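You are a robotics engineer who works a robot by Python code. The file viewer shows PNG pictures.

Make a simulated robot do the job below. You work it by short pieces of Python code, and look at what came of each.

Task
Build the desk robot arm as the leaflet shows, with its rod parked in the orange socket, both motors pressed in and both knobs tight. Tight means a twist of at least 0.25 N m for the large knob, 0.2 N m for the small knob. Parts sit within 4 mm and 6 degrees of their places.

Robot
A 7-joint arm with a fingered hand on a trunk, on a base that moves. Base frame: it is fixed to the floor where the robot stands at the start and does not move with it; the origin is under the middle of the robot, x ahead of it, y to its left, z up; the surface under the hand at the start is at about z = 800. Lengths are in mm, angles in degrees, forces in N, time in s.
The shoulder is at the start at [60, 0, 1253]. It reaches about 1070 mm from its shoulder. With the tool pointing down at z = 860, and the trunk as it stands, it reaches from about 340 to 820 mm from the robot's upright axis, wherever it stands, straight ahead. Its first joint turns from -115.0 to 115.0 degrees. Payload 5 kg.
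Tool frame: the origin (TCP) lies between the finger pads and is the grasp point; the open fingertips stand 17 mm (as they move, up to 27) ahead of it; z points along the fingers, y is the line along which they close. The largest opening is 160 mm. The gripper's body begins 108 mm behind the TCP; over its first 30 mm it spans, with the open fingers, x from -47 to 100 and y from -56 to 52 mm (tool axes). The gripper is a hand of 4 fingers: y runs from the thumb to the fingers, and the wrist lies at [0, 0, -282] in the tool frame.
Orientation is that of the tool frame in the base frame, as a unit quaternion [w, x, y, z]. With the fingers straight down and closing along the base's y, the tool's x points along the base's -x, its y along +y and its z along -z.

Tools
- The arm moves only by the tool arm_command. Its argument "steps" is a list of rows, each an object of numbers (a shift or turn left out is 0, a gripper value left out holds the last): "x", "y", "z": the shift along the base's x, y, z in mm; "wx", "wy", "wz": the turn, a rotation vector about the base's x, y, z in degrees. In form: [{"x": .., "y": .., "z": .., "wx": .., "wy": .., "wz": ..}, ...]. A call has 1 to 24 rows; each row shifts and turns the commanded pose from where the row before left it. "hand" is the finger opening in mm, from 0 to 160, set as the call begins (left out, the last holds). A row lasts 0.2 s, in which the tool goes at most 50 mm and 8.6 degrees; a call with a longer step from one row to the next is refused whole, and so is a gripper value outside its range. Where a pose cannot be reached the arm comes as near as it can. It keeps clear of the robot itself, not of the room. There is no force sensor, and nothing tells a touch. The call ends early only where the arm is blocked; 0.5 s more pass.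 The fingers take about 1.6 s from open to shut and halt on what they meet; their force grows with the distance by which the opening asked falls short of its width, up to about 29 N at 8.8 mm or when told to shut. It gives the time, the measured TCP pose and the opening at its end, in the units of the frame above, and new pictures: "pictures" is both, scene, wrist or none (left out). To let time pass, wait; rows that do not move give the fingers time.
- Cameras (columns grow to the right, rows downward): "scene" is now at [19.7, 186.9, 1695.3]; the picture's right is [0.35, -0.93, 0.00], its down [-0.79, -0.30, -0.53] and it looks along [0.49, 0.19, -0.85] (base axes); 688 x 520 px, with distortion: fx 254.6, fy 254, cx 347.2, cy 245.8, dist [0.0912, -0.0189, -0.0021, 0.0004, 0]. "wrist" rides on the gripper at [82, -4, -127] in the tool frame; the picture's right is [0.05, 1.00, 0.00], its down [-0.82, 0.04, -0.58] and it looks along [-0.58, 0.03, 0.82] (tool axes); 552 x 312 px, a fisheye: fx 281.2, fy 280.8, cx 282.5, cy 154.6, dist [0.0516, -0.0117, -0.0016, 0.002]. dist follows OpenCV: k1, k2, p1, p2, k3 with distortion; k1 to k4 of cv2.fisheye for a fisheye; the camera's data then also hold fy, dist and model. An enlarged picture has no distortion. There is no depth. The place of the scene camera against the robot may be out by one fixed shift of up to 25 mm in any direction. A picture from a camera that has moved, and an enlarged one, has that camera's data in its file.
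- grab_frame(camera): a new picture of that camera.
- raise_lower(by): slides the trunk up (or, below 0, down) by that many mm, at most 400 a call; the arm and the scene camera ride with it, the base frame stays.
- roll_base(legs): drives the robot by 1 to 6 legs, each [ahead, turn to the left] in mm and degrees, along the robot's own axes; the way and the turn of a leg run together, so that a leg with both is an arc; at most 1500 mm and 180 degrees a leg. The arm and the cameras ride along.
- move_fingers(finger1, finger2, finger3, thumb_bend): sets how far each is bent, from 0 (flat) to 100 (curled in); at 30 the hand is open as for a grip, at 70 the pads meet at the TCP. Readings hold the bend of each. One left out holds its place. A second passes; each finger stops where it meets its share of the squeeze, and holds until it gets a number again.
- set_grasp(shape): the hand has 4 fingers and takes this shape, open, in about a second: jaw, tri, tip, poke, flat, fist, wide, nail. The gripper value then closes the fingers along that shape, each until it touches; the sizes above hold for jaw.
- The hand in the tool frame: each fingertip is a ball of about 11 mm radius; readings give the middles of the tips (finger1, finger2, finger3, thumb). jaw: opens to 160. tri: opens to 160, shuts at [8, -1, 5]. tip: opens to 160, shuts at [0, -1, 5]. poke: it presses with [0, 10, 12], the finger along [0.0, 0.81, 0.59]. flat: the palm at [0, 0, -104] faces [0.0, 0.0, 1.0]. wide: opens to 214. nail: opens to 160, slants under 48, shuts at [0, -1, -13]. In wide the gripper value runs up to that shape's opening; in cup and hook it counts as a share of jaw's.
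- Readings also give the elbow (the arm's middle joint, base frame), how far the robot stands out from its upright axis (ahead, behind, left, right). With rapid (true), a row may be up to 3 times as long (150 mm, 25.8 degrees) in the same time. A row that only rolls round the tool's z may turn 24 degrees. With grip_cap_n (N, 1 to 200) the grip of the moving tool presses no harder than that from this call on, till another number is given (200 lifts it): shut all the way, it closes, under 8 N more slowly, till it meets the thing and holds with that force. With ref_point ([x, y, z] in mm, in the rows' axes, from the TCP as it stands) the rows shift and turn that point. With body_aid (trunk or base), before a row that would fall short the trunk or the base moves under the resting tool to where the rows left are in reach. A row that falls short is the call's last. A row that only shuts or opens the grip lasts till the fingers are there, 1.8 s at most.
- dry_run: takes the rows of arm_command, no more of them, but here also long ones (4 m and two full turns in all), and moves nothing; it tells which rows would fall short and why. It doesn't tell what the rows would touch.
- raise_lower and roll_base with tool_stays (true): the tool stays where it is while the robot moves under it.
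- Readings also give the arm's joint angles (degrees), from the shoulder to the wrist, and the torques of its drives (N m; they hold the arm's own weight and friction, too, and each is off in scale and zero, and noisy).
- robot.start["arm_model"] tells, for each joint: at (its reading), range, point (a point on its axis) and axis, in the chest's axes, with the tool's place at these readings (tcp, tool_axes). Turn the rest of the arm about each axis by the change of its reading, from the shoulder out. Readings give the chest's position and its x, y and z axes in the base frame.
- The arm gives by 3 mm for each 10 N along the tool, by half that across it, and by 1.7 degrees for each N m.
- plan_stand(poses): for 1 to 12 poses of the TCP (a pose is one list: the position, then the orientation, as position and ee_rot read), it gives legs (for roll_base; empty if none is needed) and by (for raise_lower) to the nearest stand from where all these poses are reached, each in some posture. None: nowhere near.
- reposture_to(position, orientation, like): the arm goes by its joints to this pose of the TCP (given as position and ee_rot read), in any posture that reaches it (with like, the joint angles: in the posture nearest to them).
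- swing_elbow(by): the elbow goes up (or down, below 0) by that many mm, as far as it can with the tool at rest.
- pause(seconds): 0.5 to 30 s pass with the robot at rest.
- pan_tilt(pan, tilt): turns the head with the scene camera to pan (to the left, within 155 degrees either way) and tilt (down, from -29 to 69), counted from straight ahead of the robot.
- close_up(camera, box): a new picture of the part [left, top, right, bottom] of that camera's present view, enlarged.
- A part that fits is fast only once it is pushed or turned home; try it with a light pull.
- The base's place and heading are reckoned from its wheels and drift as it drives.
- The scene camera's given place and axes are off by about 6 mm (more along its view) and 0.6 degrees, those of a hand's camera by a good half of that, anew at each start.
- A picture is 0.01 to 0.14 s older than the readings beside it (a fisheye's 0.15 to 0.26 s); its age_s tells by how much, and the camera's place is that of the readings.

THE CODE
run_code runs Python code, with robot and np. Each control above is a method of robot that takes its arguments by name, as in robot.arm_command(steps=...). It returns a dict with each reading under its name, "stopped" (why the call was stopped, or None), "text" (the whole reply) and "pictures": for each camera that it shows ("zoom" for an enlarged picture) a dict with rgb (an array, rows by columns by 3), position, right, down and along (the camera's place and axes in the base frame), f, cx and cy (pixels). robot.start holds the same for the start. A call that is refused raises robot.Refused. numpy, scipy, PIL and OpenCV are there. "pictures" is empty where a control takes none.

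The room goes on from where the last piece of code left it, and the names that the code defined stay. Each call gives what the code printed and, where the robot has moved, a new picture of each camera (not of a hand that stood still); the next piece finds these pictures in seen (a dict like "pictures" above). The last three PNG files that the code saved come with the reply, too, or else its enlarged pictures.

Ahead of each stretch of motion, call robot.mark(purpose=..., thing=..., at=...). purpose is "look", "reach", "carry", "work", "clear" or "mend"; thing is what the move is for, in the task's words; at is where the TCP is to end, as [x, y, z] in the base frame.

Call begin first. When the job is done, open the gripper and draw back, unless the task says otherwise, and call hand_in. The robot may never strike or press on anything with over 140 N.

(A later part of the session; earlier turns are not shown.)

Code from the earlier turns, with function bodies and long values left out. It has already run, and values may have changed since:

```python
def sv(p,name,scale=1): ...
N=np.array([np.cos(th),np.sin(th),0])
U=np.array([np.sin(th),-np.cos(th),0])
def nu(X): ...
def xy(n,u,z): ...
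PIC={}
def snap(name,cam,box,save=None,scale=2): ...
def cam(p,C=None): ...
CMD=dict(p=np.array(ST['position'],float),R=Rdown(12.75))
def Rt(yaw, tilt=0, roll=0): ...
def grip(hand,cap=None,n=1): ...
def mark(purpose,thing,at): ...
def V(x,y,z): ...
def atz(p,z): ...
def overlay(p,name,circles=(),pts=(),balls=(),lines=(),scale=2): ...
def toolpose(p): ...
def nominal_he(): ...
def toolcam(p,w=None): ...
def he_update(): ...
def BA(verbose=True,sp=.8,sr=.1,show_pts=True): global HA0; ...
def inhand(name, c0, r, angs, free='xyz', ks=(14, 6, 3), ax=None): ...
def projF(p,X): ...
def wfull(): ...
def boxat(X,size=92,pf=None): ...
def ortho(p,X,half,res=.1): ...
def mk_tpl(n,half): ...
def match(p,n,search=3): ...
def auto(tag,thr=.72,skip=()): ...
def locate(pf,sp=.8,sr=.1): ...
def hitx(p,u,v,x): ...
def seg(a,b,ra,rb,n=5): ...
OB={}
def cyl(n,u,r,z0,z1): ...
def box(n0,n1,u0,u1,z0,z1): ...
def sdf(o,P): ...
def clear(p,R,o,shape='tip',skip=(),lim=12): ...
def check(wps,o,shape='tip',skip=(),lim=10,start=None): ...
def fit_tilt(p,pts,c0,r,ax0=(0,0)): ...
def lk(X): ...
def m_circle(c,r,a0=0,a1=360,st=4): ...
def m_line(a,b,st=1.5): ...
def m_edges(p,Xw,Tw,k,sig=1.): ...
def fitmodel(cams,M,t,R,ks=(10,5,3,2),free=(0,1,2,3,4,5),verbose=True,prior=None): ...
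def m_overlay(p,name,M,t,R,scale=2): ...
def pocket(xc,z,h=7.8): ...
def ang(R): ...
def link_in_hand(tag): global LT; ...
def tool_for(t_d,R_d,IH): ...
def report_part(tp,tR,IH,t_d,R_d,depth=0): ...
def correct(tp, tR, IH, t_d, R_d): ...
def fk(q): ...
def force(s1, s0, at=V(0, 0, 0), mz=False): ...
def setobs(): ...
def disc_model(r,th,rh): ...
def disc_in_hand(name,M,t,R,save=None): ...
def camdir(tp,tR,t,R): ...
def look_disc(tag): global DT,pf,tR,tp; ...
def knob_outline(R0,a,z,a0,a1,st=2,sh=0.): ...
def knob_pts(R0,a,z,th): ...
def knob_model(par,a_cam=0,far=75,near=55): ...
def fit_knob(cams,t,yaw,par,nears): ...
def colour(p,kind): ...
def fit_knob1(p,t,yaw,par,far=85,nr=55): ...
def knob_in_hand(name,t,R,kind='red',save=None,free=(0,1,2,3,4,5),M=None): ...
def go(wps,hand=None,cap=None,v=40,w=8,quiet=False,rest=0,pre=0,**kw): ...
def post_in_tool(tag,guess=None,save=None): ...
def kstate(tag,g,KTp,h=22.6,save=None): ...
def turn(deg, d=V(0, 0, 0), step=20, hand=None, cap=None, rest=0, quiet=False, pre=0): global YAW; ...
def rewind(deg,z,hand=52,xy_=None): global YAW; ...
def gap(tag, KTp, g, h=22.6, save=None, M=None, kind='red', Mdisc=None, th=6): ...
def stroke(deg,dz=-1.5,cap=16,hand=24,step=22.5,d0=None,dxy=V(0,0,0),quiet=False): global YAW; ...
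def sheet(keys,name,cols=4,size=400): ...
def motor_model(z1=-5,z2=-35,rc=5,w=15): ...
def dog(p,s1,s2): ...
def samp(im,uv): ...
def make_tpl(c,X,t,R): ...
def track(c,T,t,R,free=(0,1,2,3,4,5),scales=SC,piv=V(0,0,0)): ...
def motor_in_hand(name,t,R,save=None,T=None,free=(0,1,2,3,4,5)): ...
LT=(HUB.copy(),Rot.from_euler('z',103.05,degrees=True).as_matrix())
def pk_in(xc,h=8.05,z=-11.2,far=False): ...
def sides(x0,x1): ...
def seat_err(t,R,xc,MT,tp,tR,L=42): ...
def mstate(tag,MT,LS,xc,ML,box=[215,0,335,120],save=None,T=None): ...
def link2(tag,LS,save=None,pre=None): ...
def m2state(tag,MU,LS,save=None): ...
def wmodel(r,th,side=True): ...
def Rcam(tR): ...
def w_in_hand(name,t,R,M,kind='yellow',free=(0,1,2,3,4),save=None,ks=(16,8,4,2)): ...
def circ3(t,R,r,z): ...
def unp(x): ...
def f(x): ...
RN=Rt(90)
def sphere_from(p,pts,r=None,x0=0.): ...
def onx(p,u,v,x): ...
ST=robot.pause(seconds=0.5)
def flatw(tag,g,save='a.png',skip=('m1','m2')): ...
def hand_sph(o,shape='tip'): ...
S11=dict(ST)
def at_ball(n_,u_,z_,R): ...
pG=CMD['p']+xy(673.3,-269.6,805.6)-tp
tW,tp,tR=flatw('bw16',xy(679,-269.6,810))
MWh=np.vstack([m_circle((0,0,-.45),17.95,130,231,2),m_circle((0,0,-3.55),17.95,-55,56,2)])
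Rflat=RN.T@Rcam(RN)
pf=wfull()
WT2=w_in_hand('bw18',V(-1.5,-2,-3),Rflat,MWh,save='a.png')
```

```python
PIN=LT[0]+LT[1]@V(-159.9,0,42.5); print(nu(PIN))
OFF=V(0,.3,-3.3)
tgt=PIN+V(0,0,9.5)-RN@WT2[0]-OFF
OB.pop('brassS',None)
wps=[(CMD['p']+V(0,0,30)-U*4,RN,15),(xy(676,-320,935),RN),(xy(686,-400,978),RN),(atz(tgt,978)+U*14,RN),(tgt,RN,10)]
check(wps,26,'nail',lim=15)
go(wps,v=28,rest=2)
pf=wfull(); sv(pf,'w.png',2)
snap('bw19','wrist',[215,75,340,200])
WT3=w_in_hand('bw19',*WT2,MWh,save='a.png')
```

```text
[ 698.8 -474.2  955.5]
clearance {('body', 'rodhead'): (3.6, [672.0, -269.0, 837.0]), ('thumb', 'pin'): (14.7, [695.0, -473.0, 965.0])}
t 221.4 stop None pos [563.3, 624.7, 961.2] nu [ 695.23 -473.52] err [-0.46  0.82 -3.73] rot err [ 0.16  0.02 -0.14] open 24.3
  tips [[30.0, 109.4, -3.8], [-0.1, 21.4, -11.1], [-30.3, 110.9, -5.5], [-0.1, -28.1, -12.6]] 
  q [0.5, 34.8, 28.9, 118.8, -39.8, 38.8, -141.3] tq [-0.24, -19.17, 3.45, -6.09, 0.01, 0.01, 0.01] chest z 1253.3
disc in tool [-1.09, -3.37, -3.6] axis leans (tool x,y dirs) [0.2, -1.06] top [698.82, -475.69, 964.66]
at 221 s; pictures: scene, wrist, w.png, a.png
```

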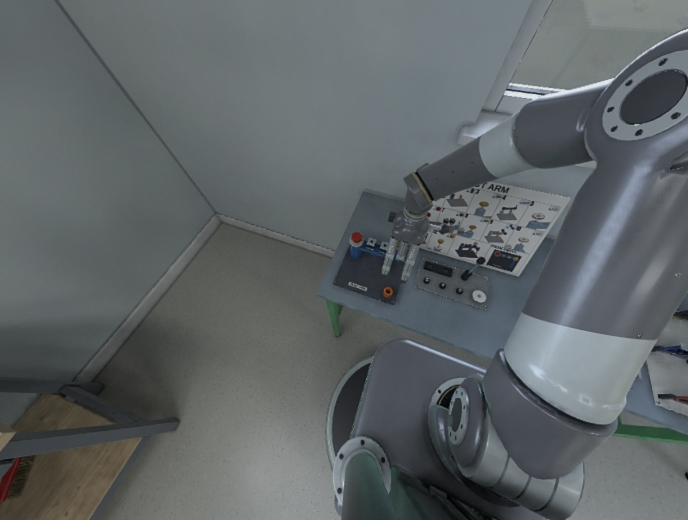

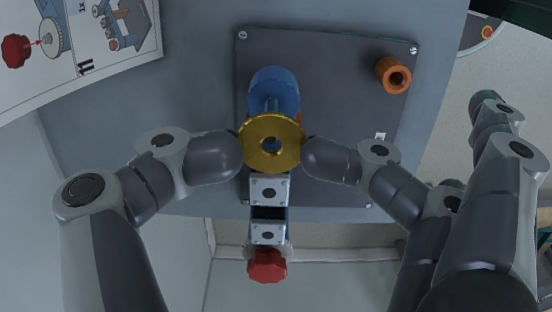

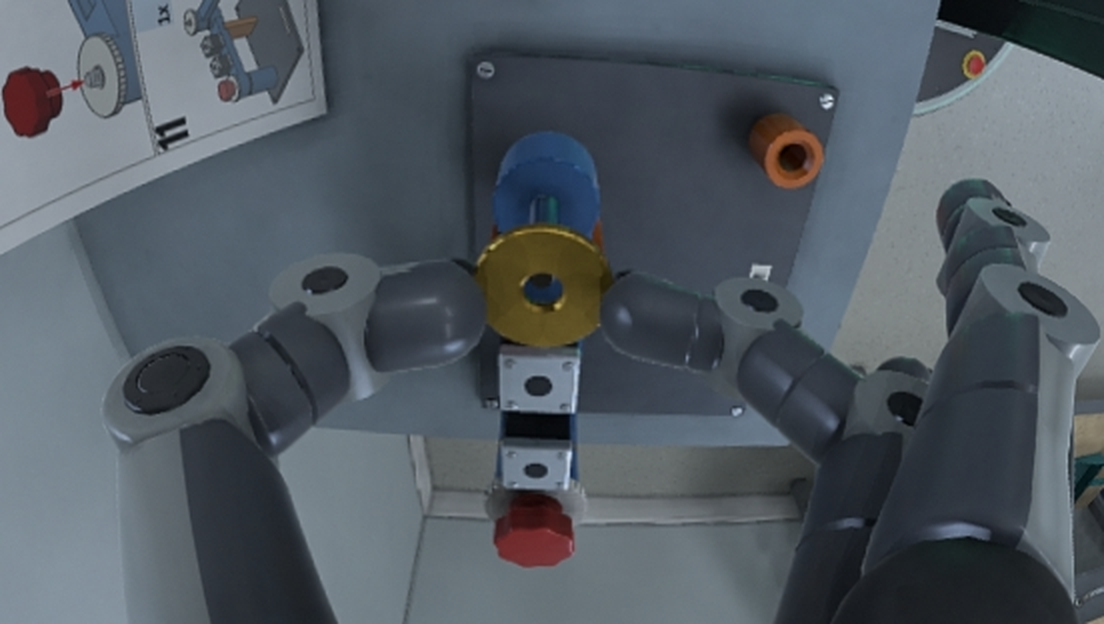

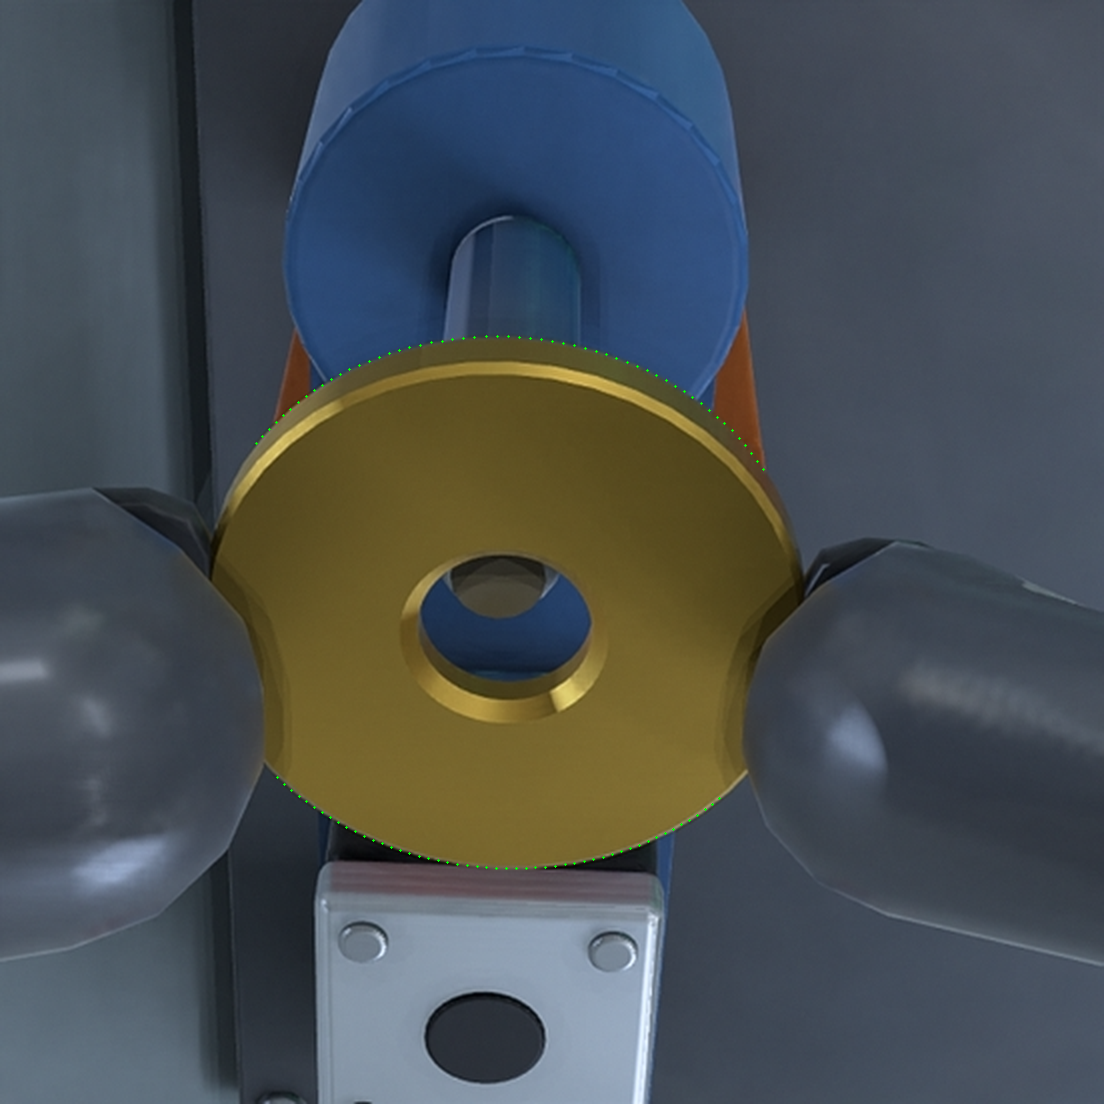

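```python
MBoss=np.vstack([m_circle((-159.9,0,-1.0),18,60,112,2),m_circle((-159.9,0,-1.0),18,248,301,2)])
MC2=m_circle((-102.85,0,-10.05+33.73+.6),5.07,0,360,6)
def pin_fit(tag,LS,save=None,pic=None):
    if pic is None: snap(tag+'p','wrist',[215,75,340,200]); pic=tag+'p'
    c=cam(PIC[pic]); cb=colour(c,'blue')
    t,R=fitmodel([c],MC2,*LS,ks=(30,14,6,3),free=(0,1),verbose=False)
    t,R=fitmodel([c],np.vstack([MBoss,MC2]),t,R,ks=(12,6,3),free=(0,1,2,5))
    if save: m_overlay(c,save,np.vstack([MBoss,MC2,m_circle((-159.9,0,-.5),17.4),m_circle((-159.9,0,-.5),5,st=10),m_circle((-159.9,0,42.5),3,st=10)]),t,R)
    return t,R
def on_pin(LS,WT,tp,tR,th=4):
    pin=LS[0]+LS[1]@V(-159.9,0,42.5); top=tp+tR@WT[0]; d=top-pin
    print('part - pin tip (n,u)',np.round([d@N,d@U],2).tolist(),'its underside over the tip',round(d[2]-th,2)); return d
LS3=pin_fit('bw19',LT,save='a.png',pic='bw19'); tp,tR=toolpose(PIC['bw19']); d=on_pin(LS3,WT3,tp,tR)
```

```text
fit med 0.31 n 113 t [530.44, 784.45, 913.4] rot [0.0, 0.0, 103.1]
part - pin tip (n,u) [-0.64, 0.92] its underside over the tip 4.76
at 221 s; pictures: a.png
```

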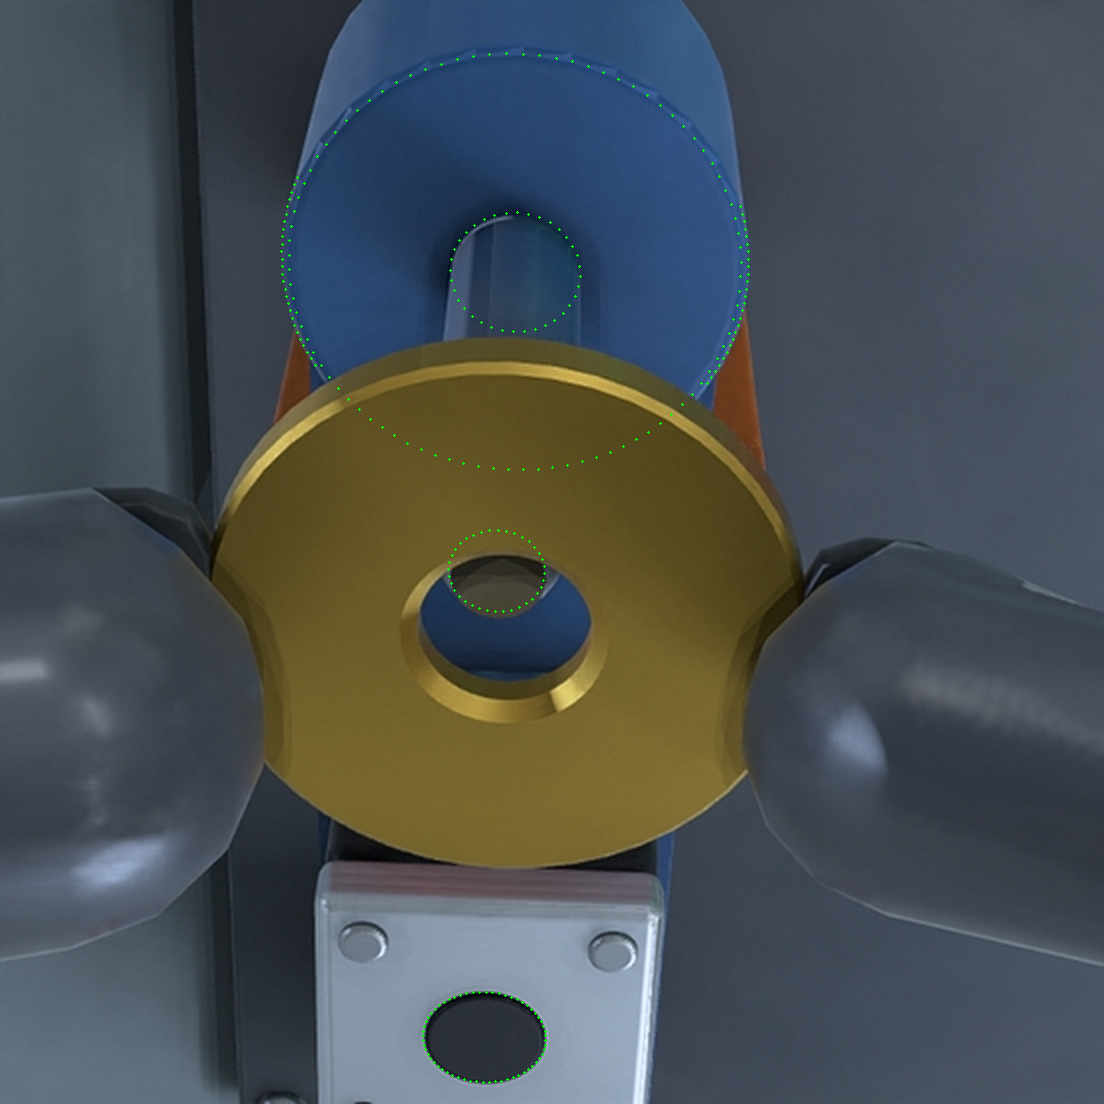

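```python
S13=dict(ST)
go([(CMD['p']+N*.45-U*.7+V(0,0,-2.5),RN),(CMD['p']+N*.45-U*.7+V(0,0,-10),RN)],v=2.6,rest=2)
snap('bw20','wrist',[215,75,340,200])
WT4=w_in_hand('bw20',*WT3,MWh)
LS3=pin_fit('bw20',LS3,save='a.png',pic='bw20'); tp,tR=toolpose(PIC['bw20']); d=on_pin(LS3,WT4,tp,tR); print(force(ST,S13)[0].round(1))
```

```text
t 222.6 stop None pos [565.0, 624.9, 951.0] nu [ 696.93 -473.31] err [ 0.97  0.23 -3.93] rot err [ 0.16  0.02 -0.14] open 24.3
  tips [[30.0, 109.4, -3.8], [-0.1, 21.4, -11.1], [-30.3, 110.9, -5.5], [-0.1, -28.1, -12.6]] 
  q [0.0, 36.0, 28.1, 118.5, -40.4, 37.8, -140.4] tq [-0.19, -20.14, 3.68, -5.87, 0.01, 0.07, -0.02] chest z 1253.3
disc in tool [-1.14, -3.35, -3.53] axis leans (tool x,y dirs) [0.54, -1.6] top [701.03, -474.73, 955.33]
Traceback (most recent call last):
  File "code152", line 5, in <module>
    LS3=pin_fit('bw20',LS3,save='a.png',pic='bw20'); tp,tR=toolpose(PIC['bw20']); d=on_pin(LS3,WT4,tp,tR); print(force(ST,S13)[0].round(1))
  File "code151", line 6, in pin_fit
    t,R=fitmodel([c],MC2,*LS,ks=(30,14,6,3),free=(0,1),verbose=False)
        ~~~~~~~~^^^^^^^^^^^^^^^^^^^^^^^^^^^^^^^^^^^^^^^^^^^^^^^^^^^^^
  File "code46", line 26, in fitmodel
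    s=least_squares(f,np.zeros(len(free)),loss='cauchy',f_scale=.7); t,R=un(s.x)
  File "code46", line 25, in f
    t2,R2=un(y); return np.concatenate([((proj(p,t2+M[i,:3]@R2.T)-e)*n_).sum(1) for p,i,e,n_ in E if len(i)])
                        ~~~~~~~~~~~~~~^^^^^^^^^^^^^^^^^^^^^^^^^^^^^^^^^^^^^^^^^^^^^^^^^^^^^^^^^^^^^^^^^^^^^^^
ValueError: need at least one array to concatenate
at 223 s; pictures: scene, wrist, 854_zoom.png
```

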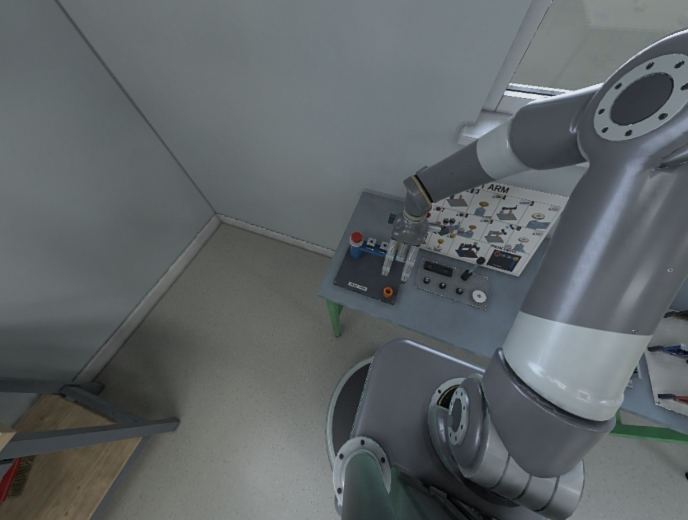

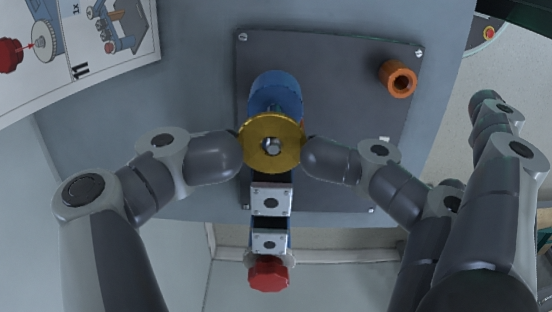

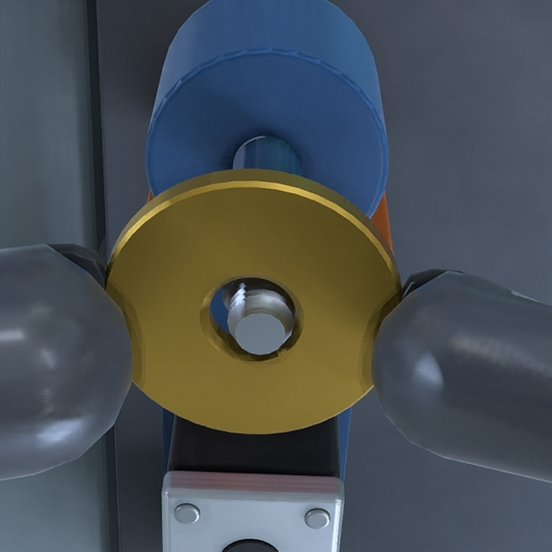

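```python
def pin_fit(tag,LS,save=None,pic=None):
    pf=wfull()
    if pic is None: snap(tag+'p','wrist',[215,75,340,200]); pic=tag+'p'
    snap(tag+'q','wrist',boxat(LS[0]+LS[1]@V(-102.85,0,24),80,pf))
    c=cam(PIC[pic]); c2=cam(PIC[tag+'q'])
    t,R=fitmodel([c2],MC2,*LS,ks=(36,16,6,3),free=(0,1),verbose=False)
    t,R=fitmodel([c,c2],np.vstack([MBoss,MC2]),t,R,ks=(12,6,3),free=(0,1,2,5))
    if save: m_overlay(c,save,np.vstack([MBoss,MC2,m_circle((-159.9,0,-.5),17.4),m_circle((-159.9,0,-.5),5,st=10),m_circle((-159.9,0,42.5),3,st=10)]),t,R)
    return t,R
LS3=pin_fit('bw20',LS3,save='a.png',pic='bw20'); tp,tR=toolpose(PIC['bw20']); d=on_pin(LS3,WT4,tp,tR); print(force(ST,S13)[0].round(1))
snap('bw20z','wrist',[250,125,295,170],'b.png')
```

```text
fit med 0.46 n 128 t [531.36, 783.21, 914.22] rot [0.0, 0.0, 103.08]
part - pin tip (n,u) [1.01, 0.46] its underside over the tip -5.39
[ 0.5  0.2 -1.7]
at 223 s; pictures: a.png, b.png
```

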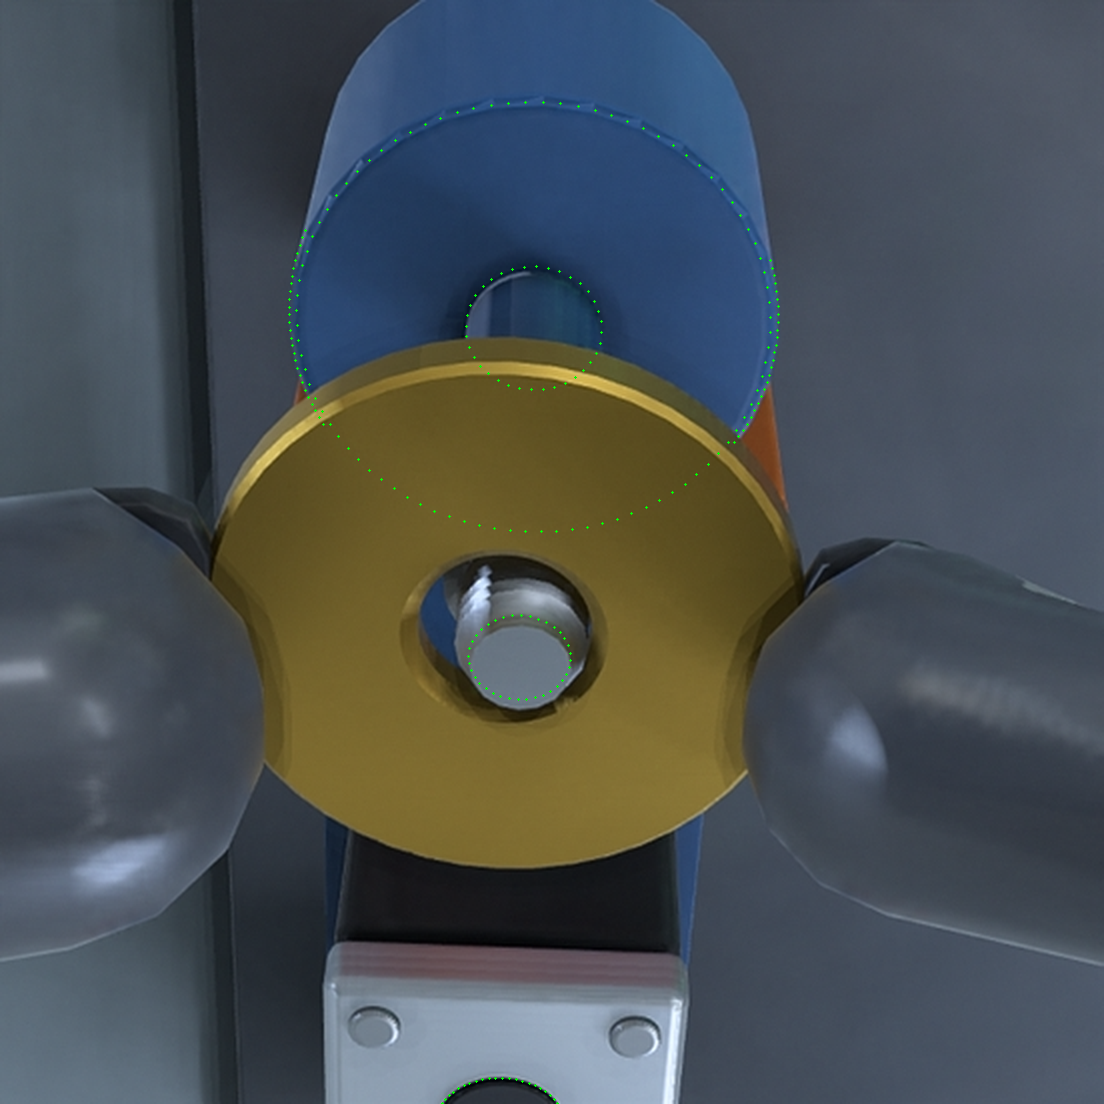

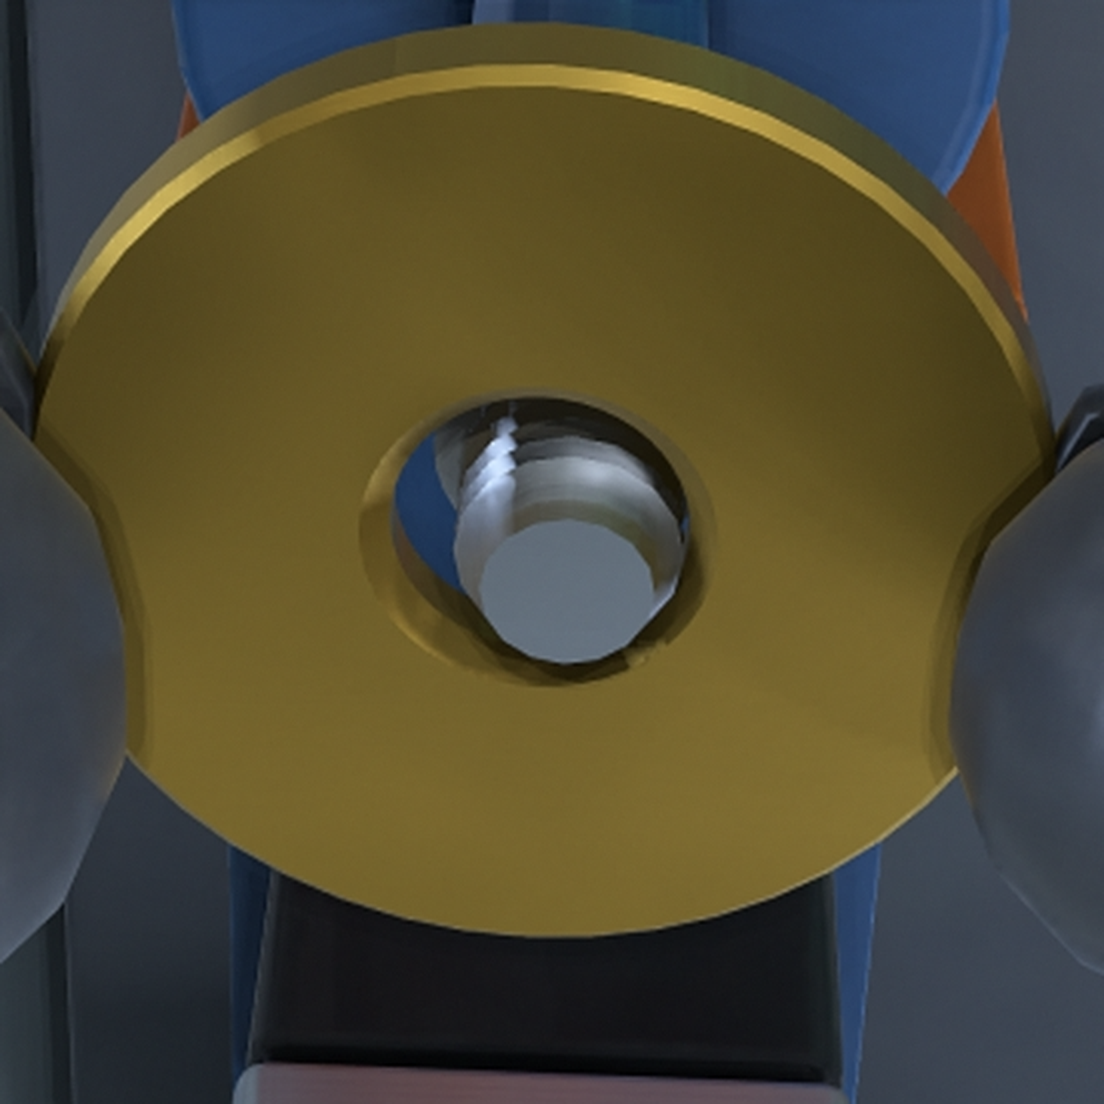

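```python
go([(CMD['p']-N*.8-U*.55+V(0,0,-1.2),RN)],v=1.6,rest=2)
def wstate(tag,WT,LS,save='a.png'):
    snap(tag,'wrist',[215,75,340,200]); WT=w_in_hand(tag,*WT,MWh)
    LS=pin_fit(tag,LS,save=save,pic=tag); tp,tR=toolpose(PIC[tag]); d=on_pin(LS,WT,tp,tR); print(force(ST,S13)[0].round(1)); return WT,LS,d
WT5,LS3,d=wstate('bw21',WT4,LS3)
snap('bw21z','wrist',[250,125,295,170],'b.png')
```

```text
t 223.3 stop None pos [563.4, 624.6, 950.2] nu [ 695.3  -473.39] err [ 0.28 -0.41 -3.53] rot err [ 0.16  0.02 -0.14] open 24.3
  tips [[30.0, 109.4, -3.8], [-0.1, 21.4, -11.1], [-30.3, 110.9, -5.5], [-0.1, -28.1, -12.6]] 
  q [-0.2, 36.0, 28.0, 118.7, -40.5, 37.5, -140.1] tq [0.62, -19.62, 3.77, -5.85, 0.1, 0.05, -0.04] chest z 1253.3
disc in tool [-1.16, -3.36, -3.5] axis leans (tool x,y dirs) [0.66, -1.42] top [698.1, -475.11, 955.39]
fit med 0.43 n 128 t [529.84, 782.33, 915.34] rot [0.0, 0.0, 103.05]
part - pin tip (n,u) [-0.12, -0.41] its underside over the tip -6.45
[ 0.5  0.1 -1. ]
at 223 s; pictures: scene, wrist, a.png, b.png
```

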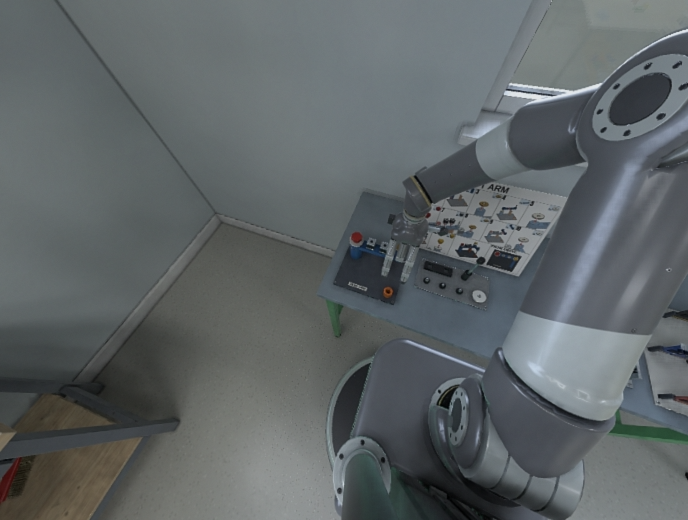

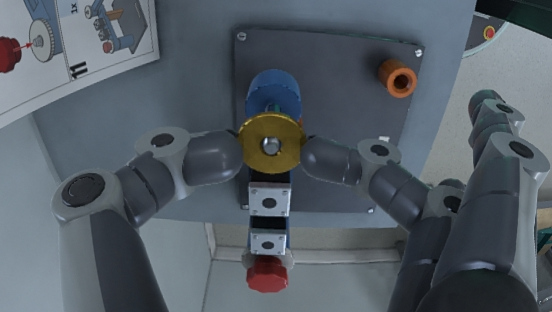

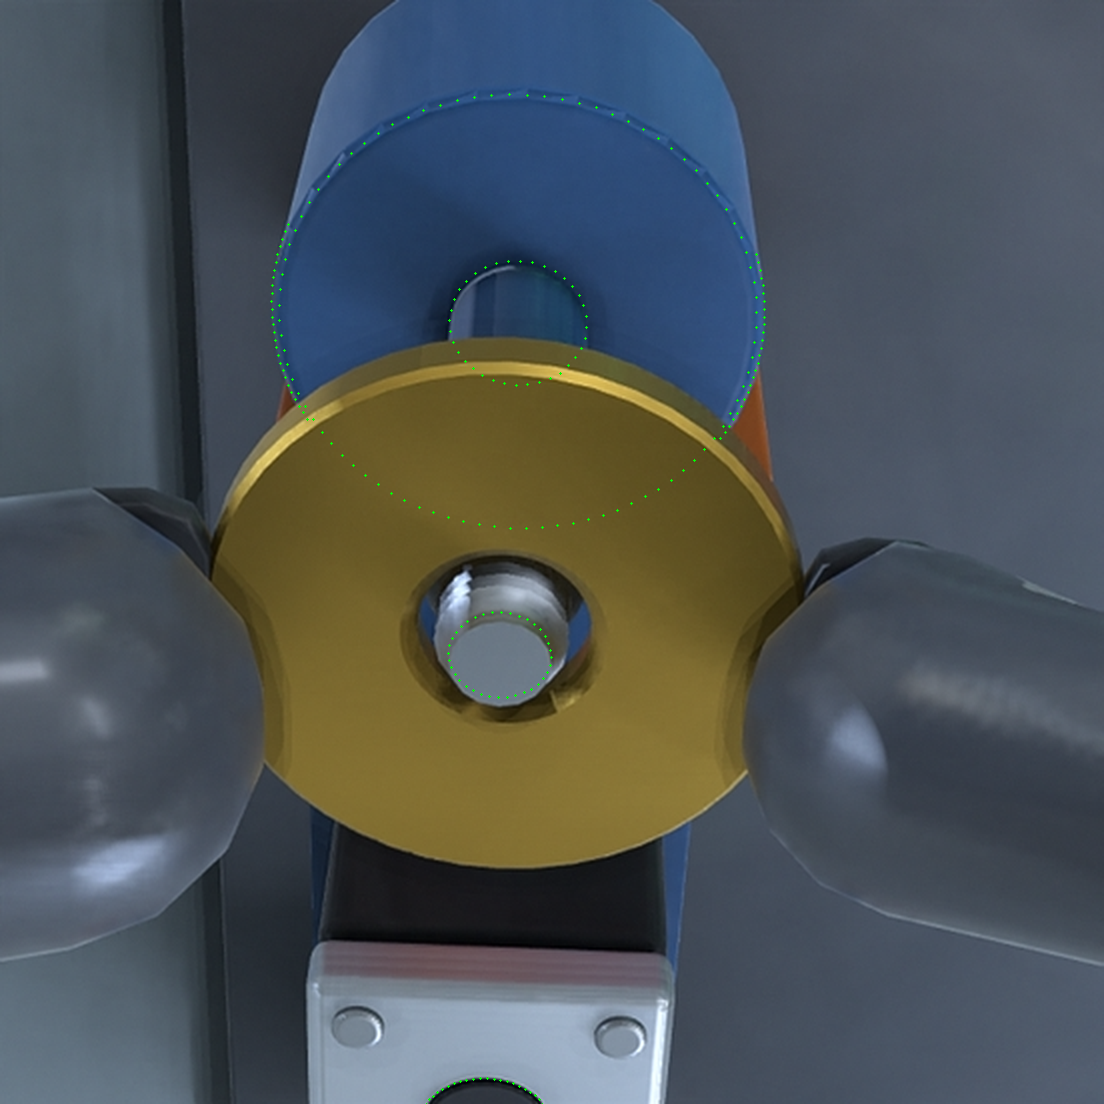

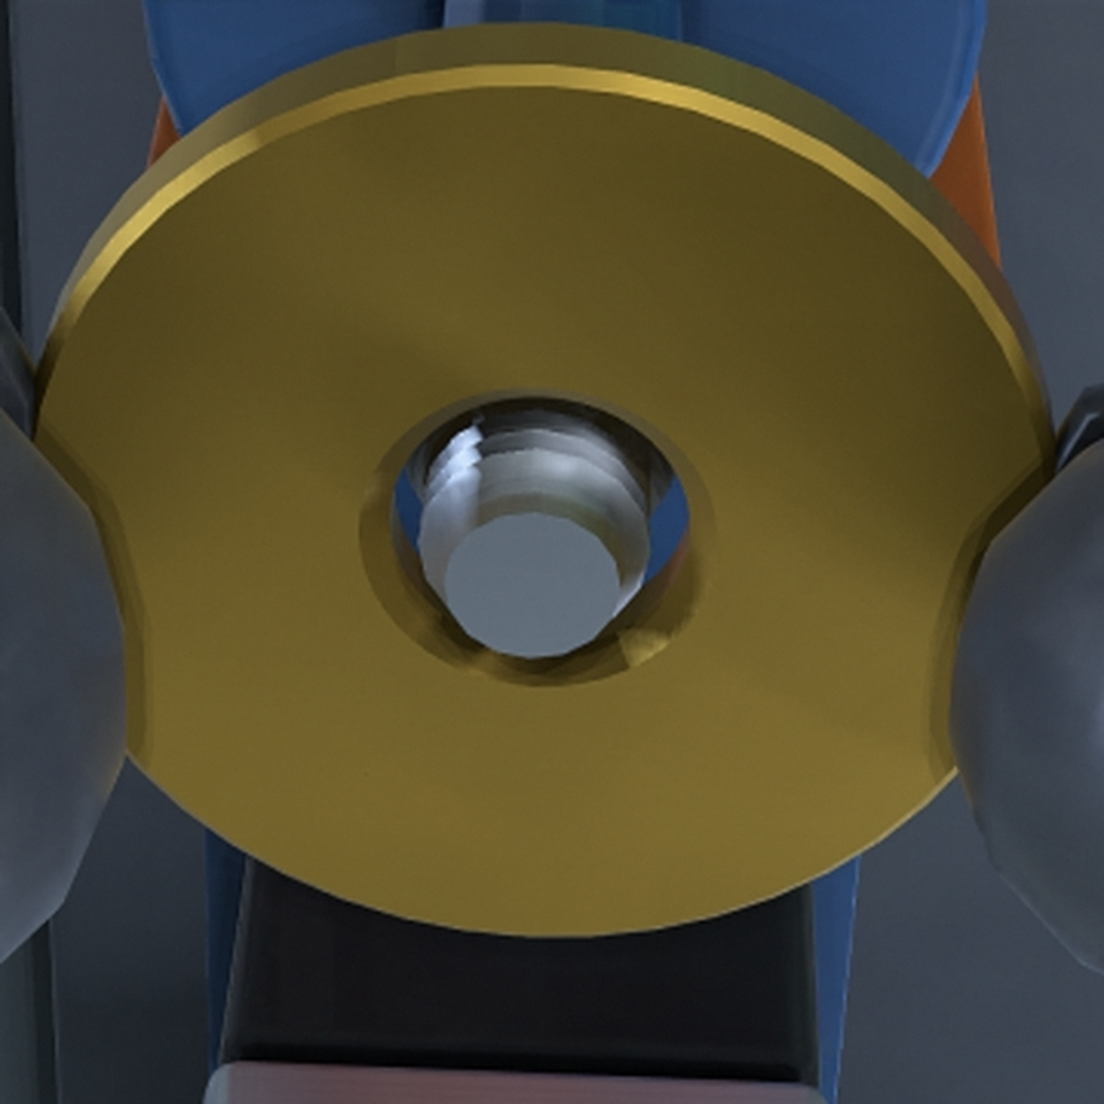

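```python
go([(CMD['p']+V(0,0,-7),RN)],v=2.4,rest=2)
WT6,LS3,d=wstate('bw22',WT5,LS3)
```

```text
t 224.4 stop None pos [563.1, 625.3, 943.7] nu [ 695.17 -474.15] err [-0.02  0.29 -3.03] rot err [ 0.16  0.02 -0.14] open 24.3
  tips [[30.0, 109.4, -3.8], [-0.1, 21.4, -11.1], [-30.3, 110.9, -5.5], [-0.1, -28.1, -12.6]] 
  q [-0.7, 36.9, 27.4, 118.6, -41.0, 36.7, -139.3] tq [0.07, -20.28, 3.66, -5.51, 0.09, -0.09, 0.06] chest z 1253.4
disc in tool [-1.26, -3.38, -3.31] axis leans (tool x,y dirs) [0.9, -1.37] top [697.9, -475.98, 945.64]
fit med 0.62 n 108 t [528.98, 782.91, 912.84] rot [0.0, 0.0, 103.13]
part - pin tip (n,u) [0.12, -0.51] its underside over the tip -13.7
[ 0.5 -0.2 -0.8]
at 224 s; pictures: scene, wrist, a.png
```

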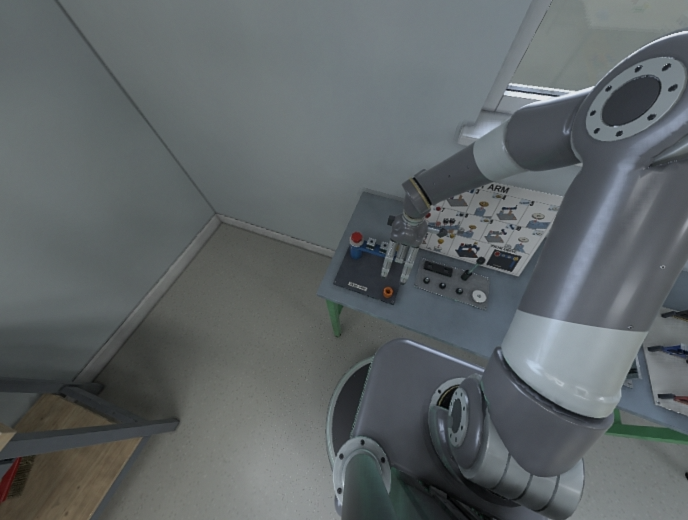

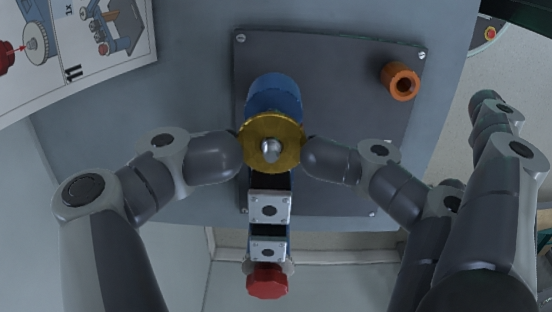

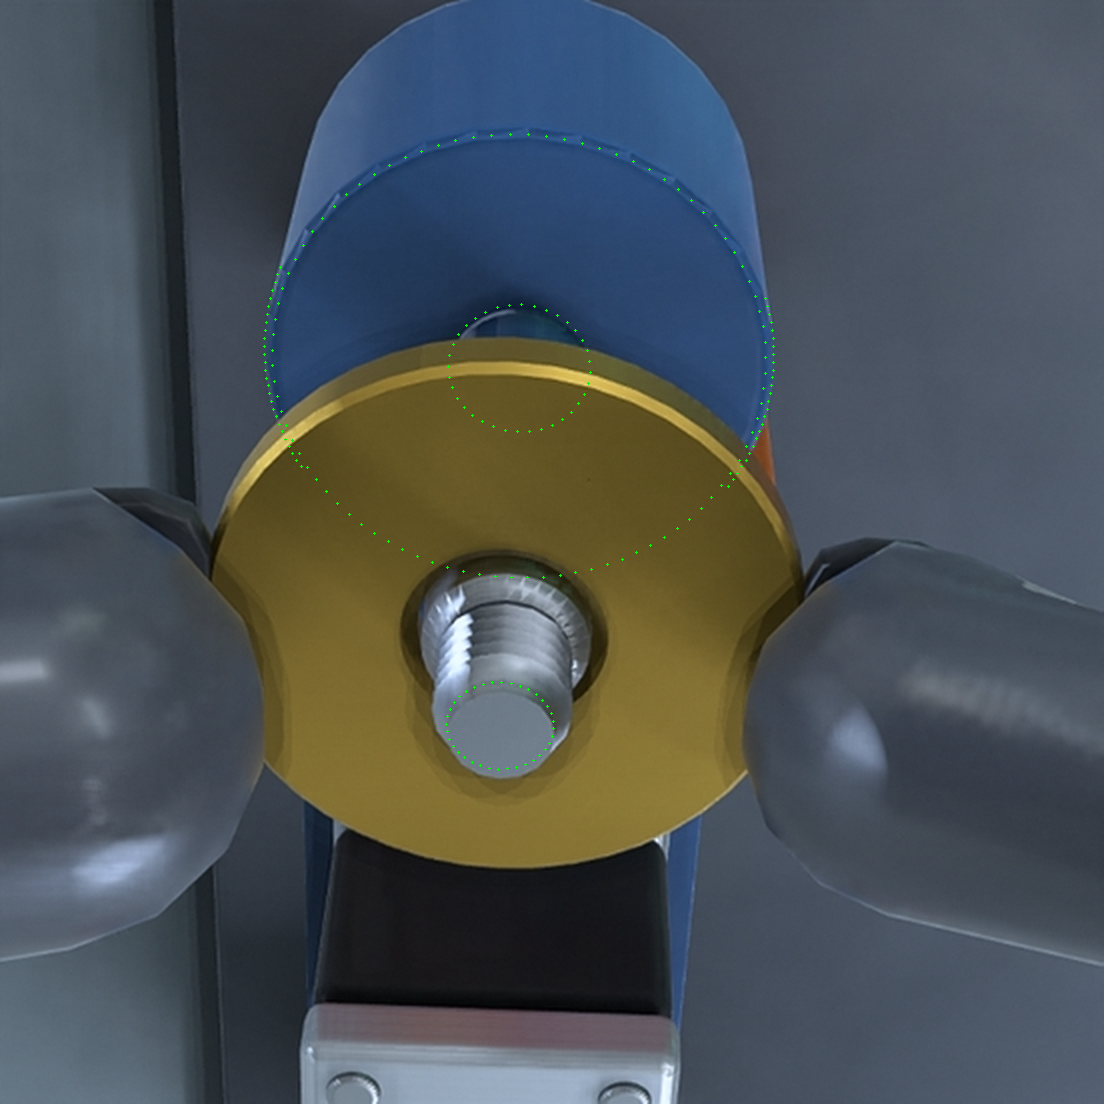

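```python
go([(CMD['p']+V(0,0,-22),RN,5.5),(CMD['p']+V(0,0,-27.8),RN,3)],rest=2)
snap('bw23','wrist',[215,75,340,200]); WT7=w_in_hand('bw23',*WT6,MWh,save='b.png'); print(force(ST,S13)[0].round(1))
if abs(WT7[0][2]+3.4)<1.5:
    mark('clear','small brass washer',CMD['p']+V(0,0,60))
    ST=robot.set_grasp(shape='jaw'); print(ST['fingertips'],ST['opening'])
    snap('bw24','wrist',[215,75,340,200]); WT8=w_in_hand('bw24',WT7[0]+V(0,0,1.5),WT7[1],MWh,save='a.png')
    snap('sfa','scene',[520,235,600,325],'c.png')
```

```text
t 226.1 stop None pos [564.0, 625.6, 916.5] nu [ 696.12 -474.22] err [ 0.88  0.59 -2.43] rot err [ 0.16  0.02 -0.14] open 23.9
  tips [[30.0, 109.4, -3.8], [-0.1, 21.4, -11.1], [-30.3, 110.9, -5.5], [-0.1, -28.9, -13.2]] 
  q [-2.7, 40.0, 25.0, 118.2, -42.7, 33.4, -136.2] tq [-0.61, -20.81, 3.71, -5.12, 0.1, -0.14, 0.05] chest z 1253.3
disc in tool [-0.8, -3.53, -3.89] axis leans (tool x,y dirs) [-0.23, -1.52] top [697.98, -474.98, 920.61]
[ 0.9 -0.3 -1.4]
[[29.4, 90.8, 6.5], [0.0, 85.1, 7.7], [-30.3, 90.7, 6.3], [0.3, -87.9, 6.3]] 158.5
disc in tool [-0.69, -3.56, -1.18] axis leans (tool x,y dirs) [-0.17, -0.05] top [698.08, -475.07, 918.01]
at 227 s; pictures: scene, wrist, b.png, a.png, c.png
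```

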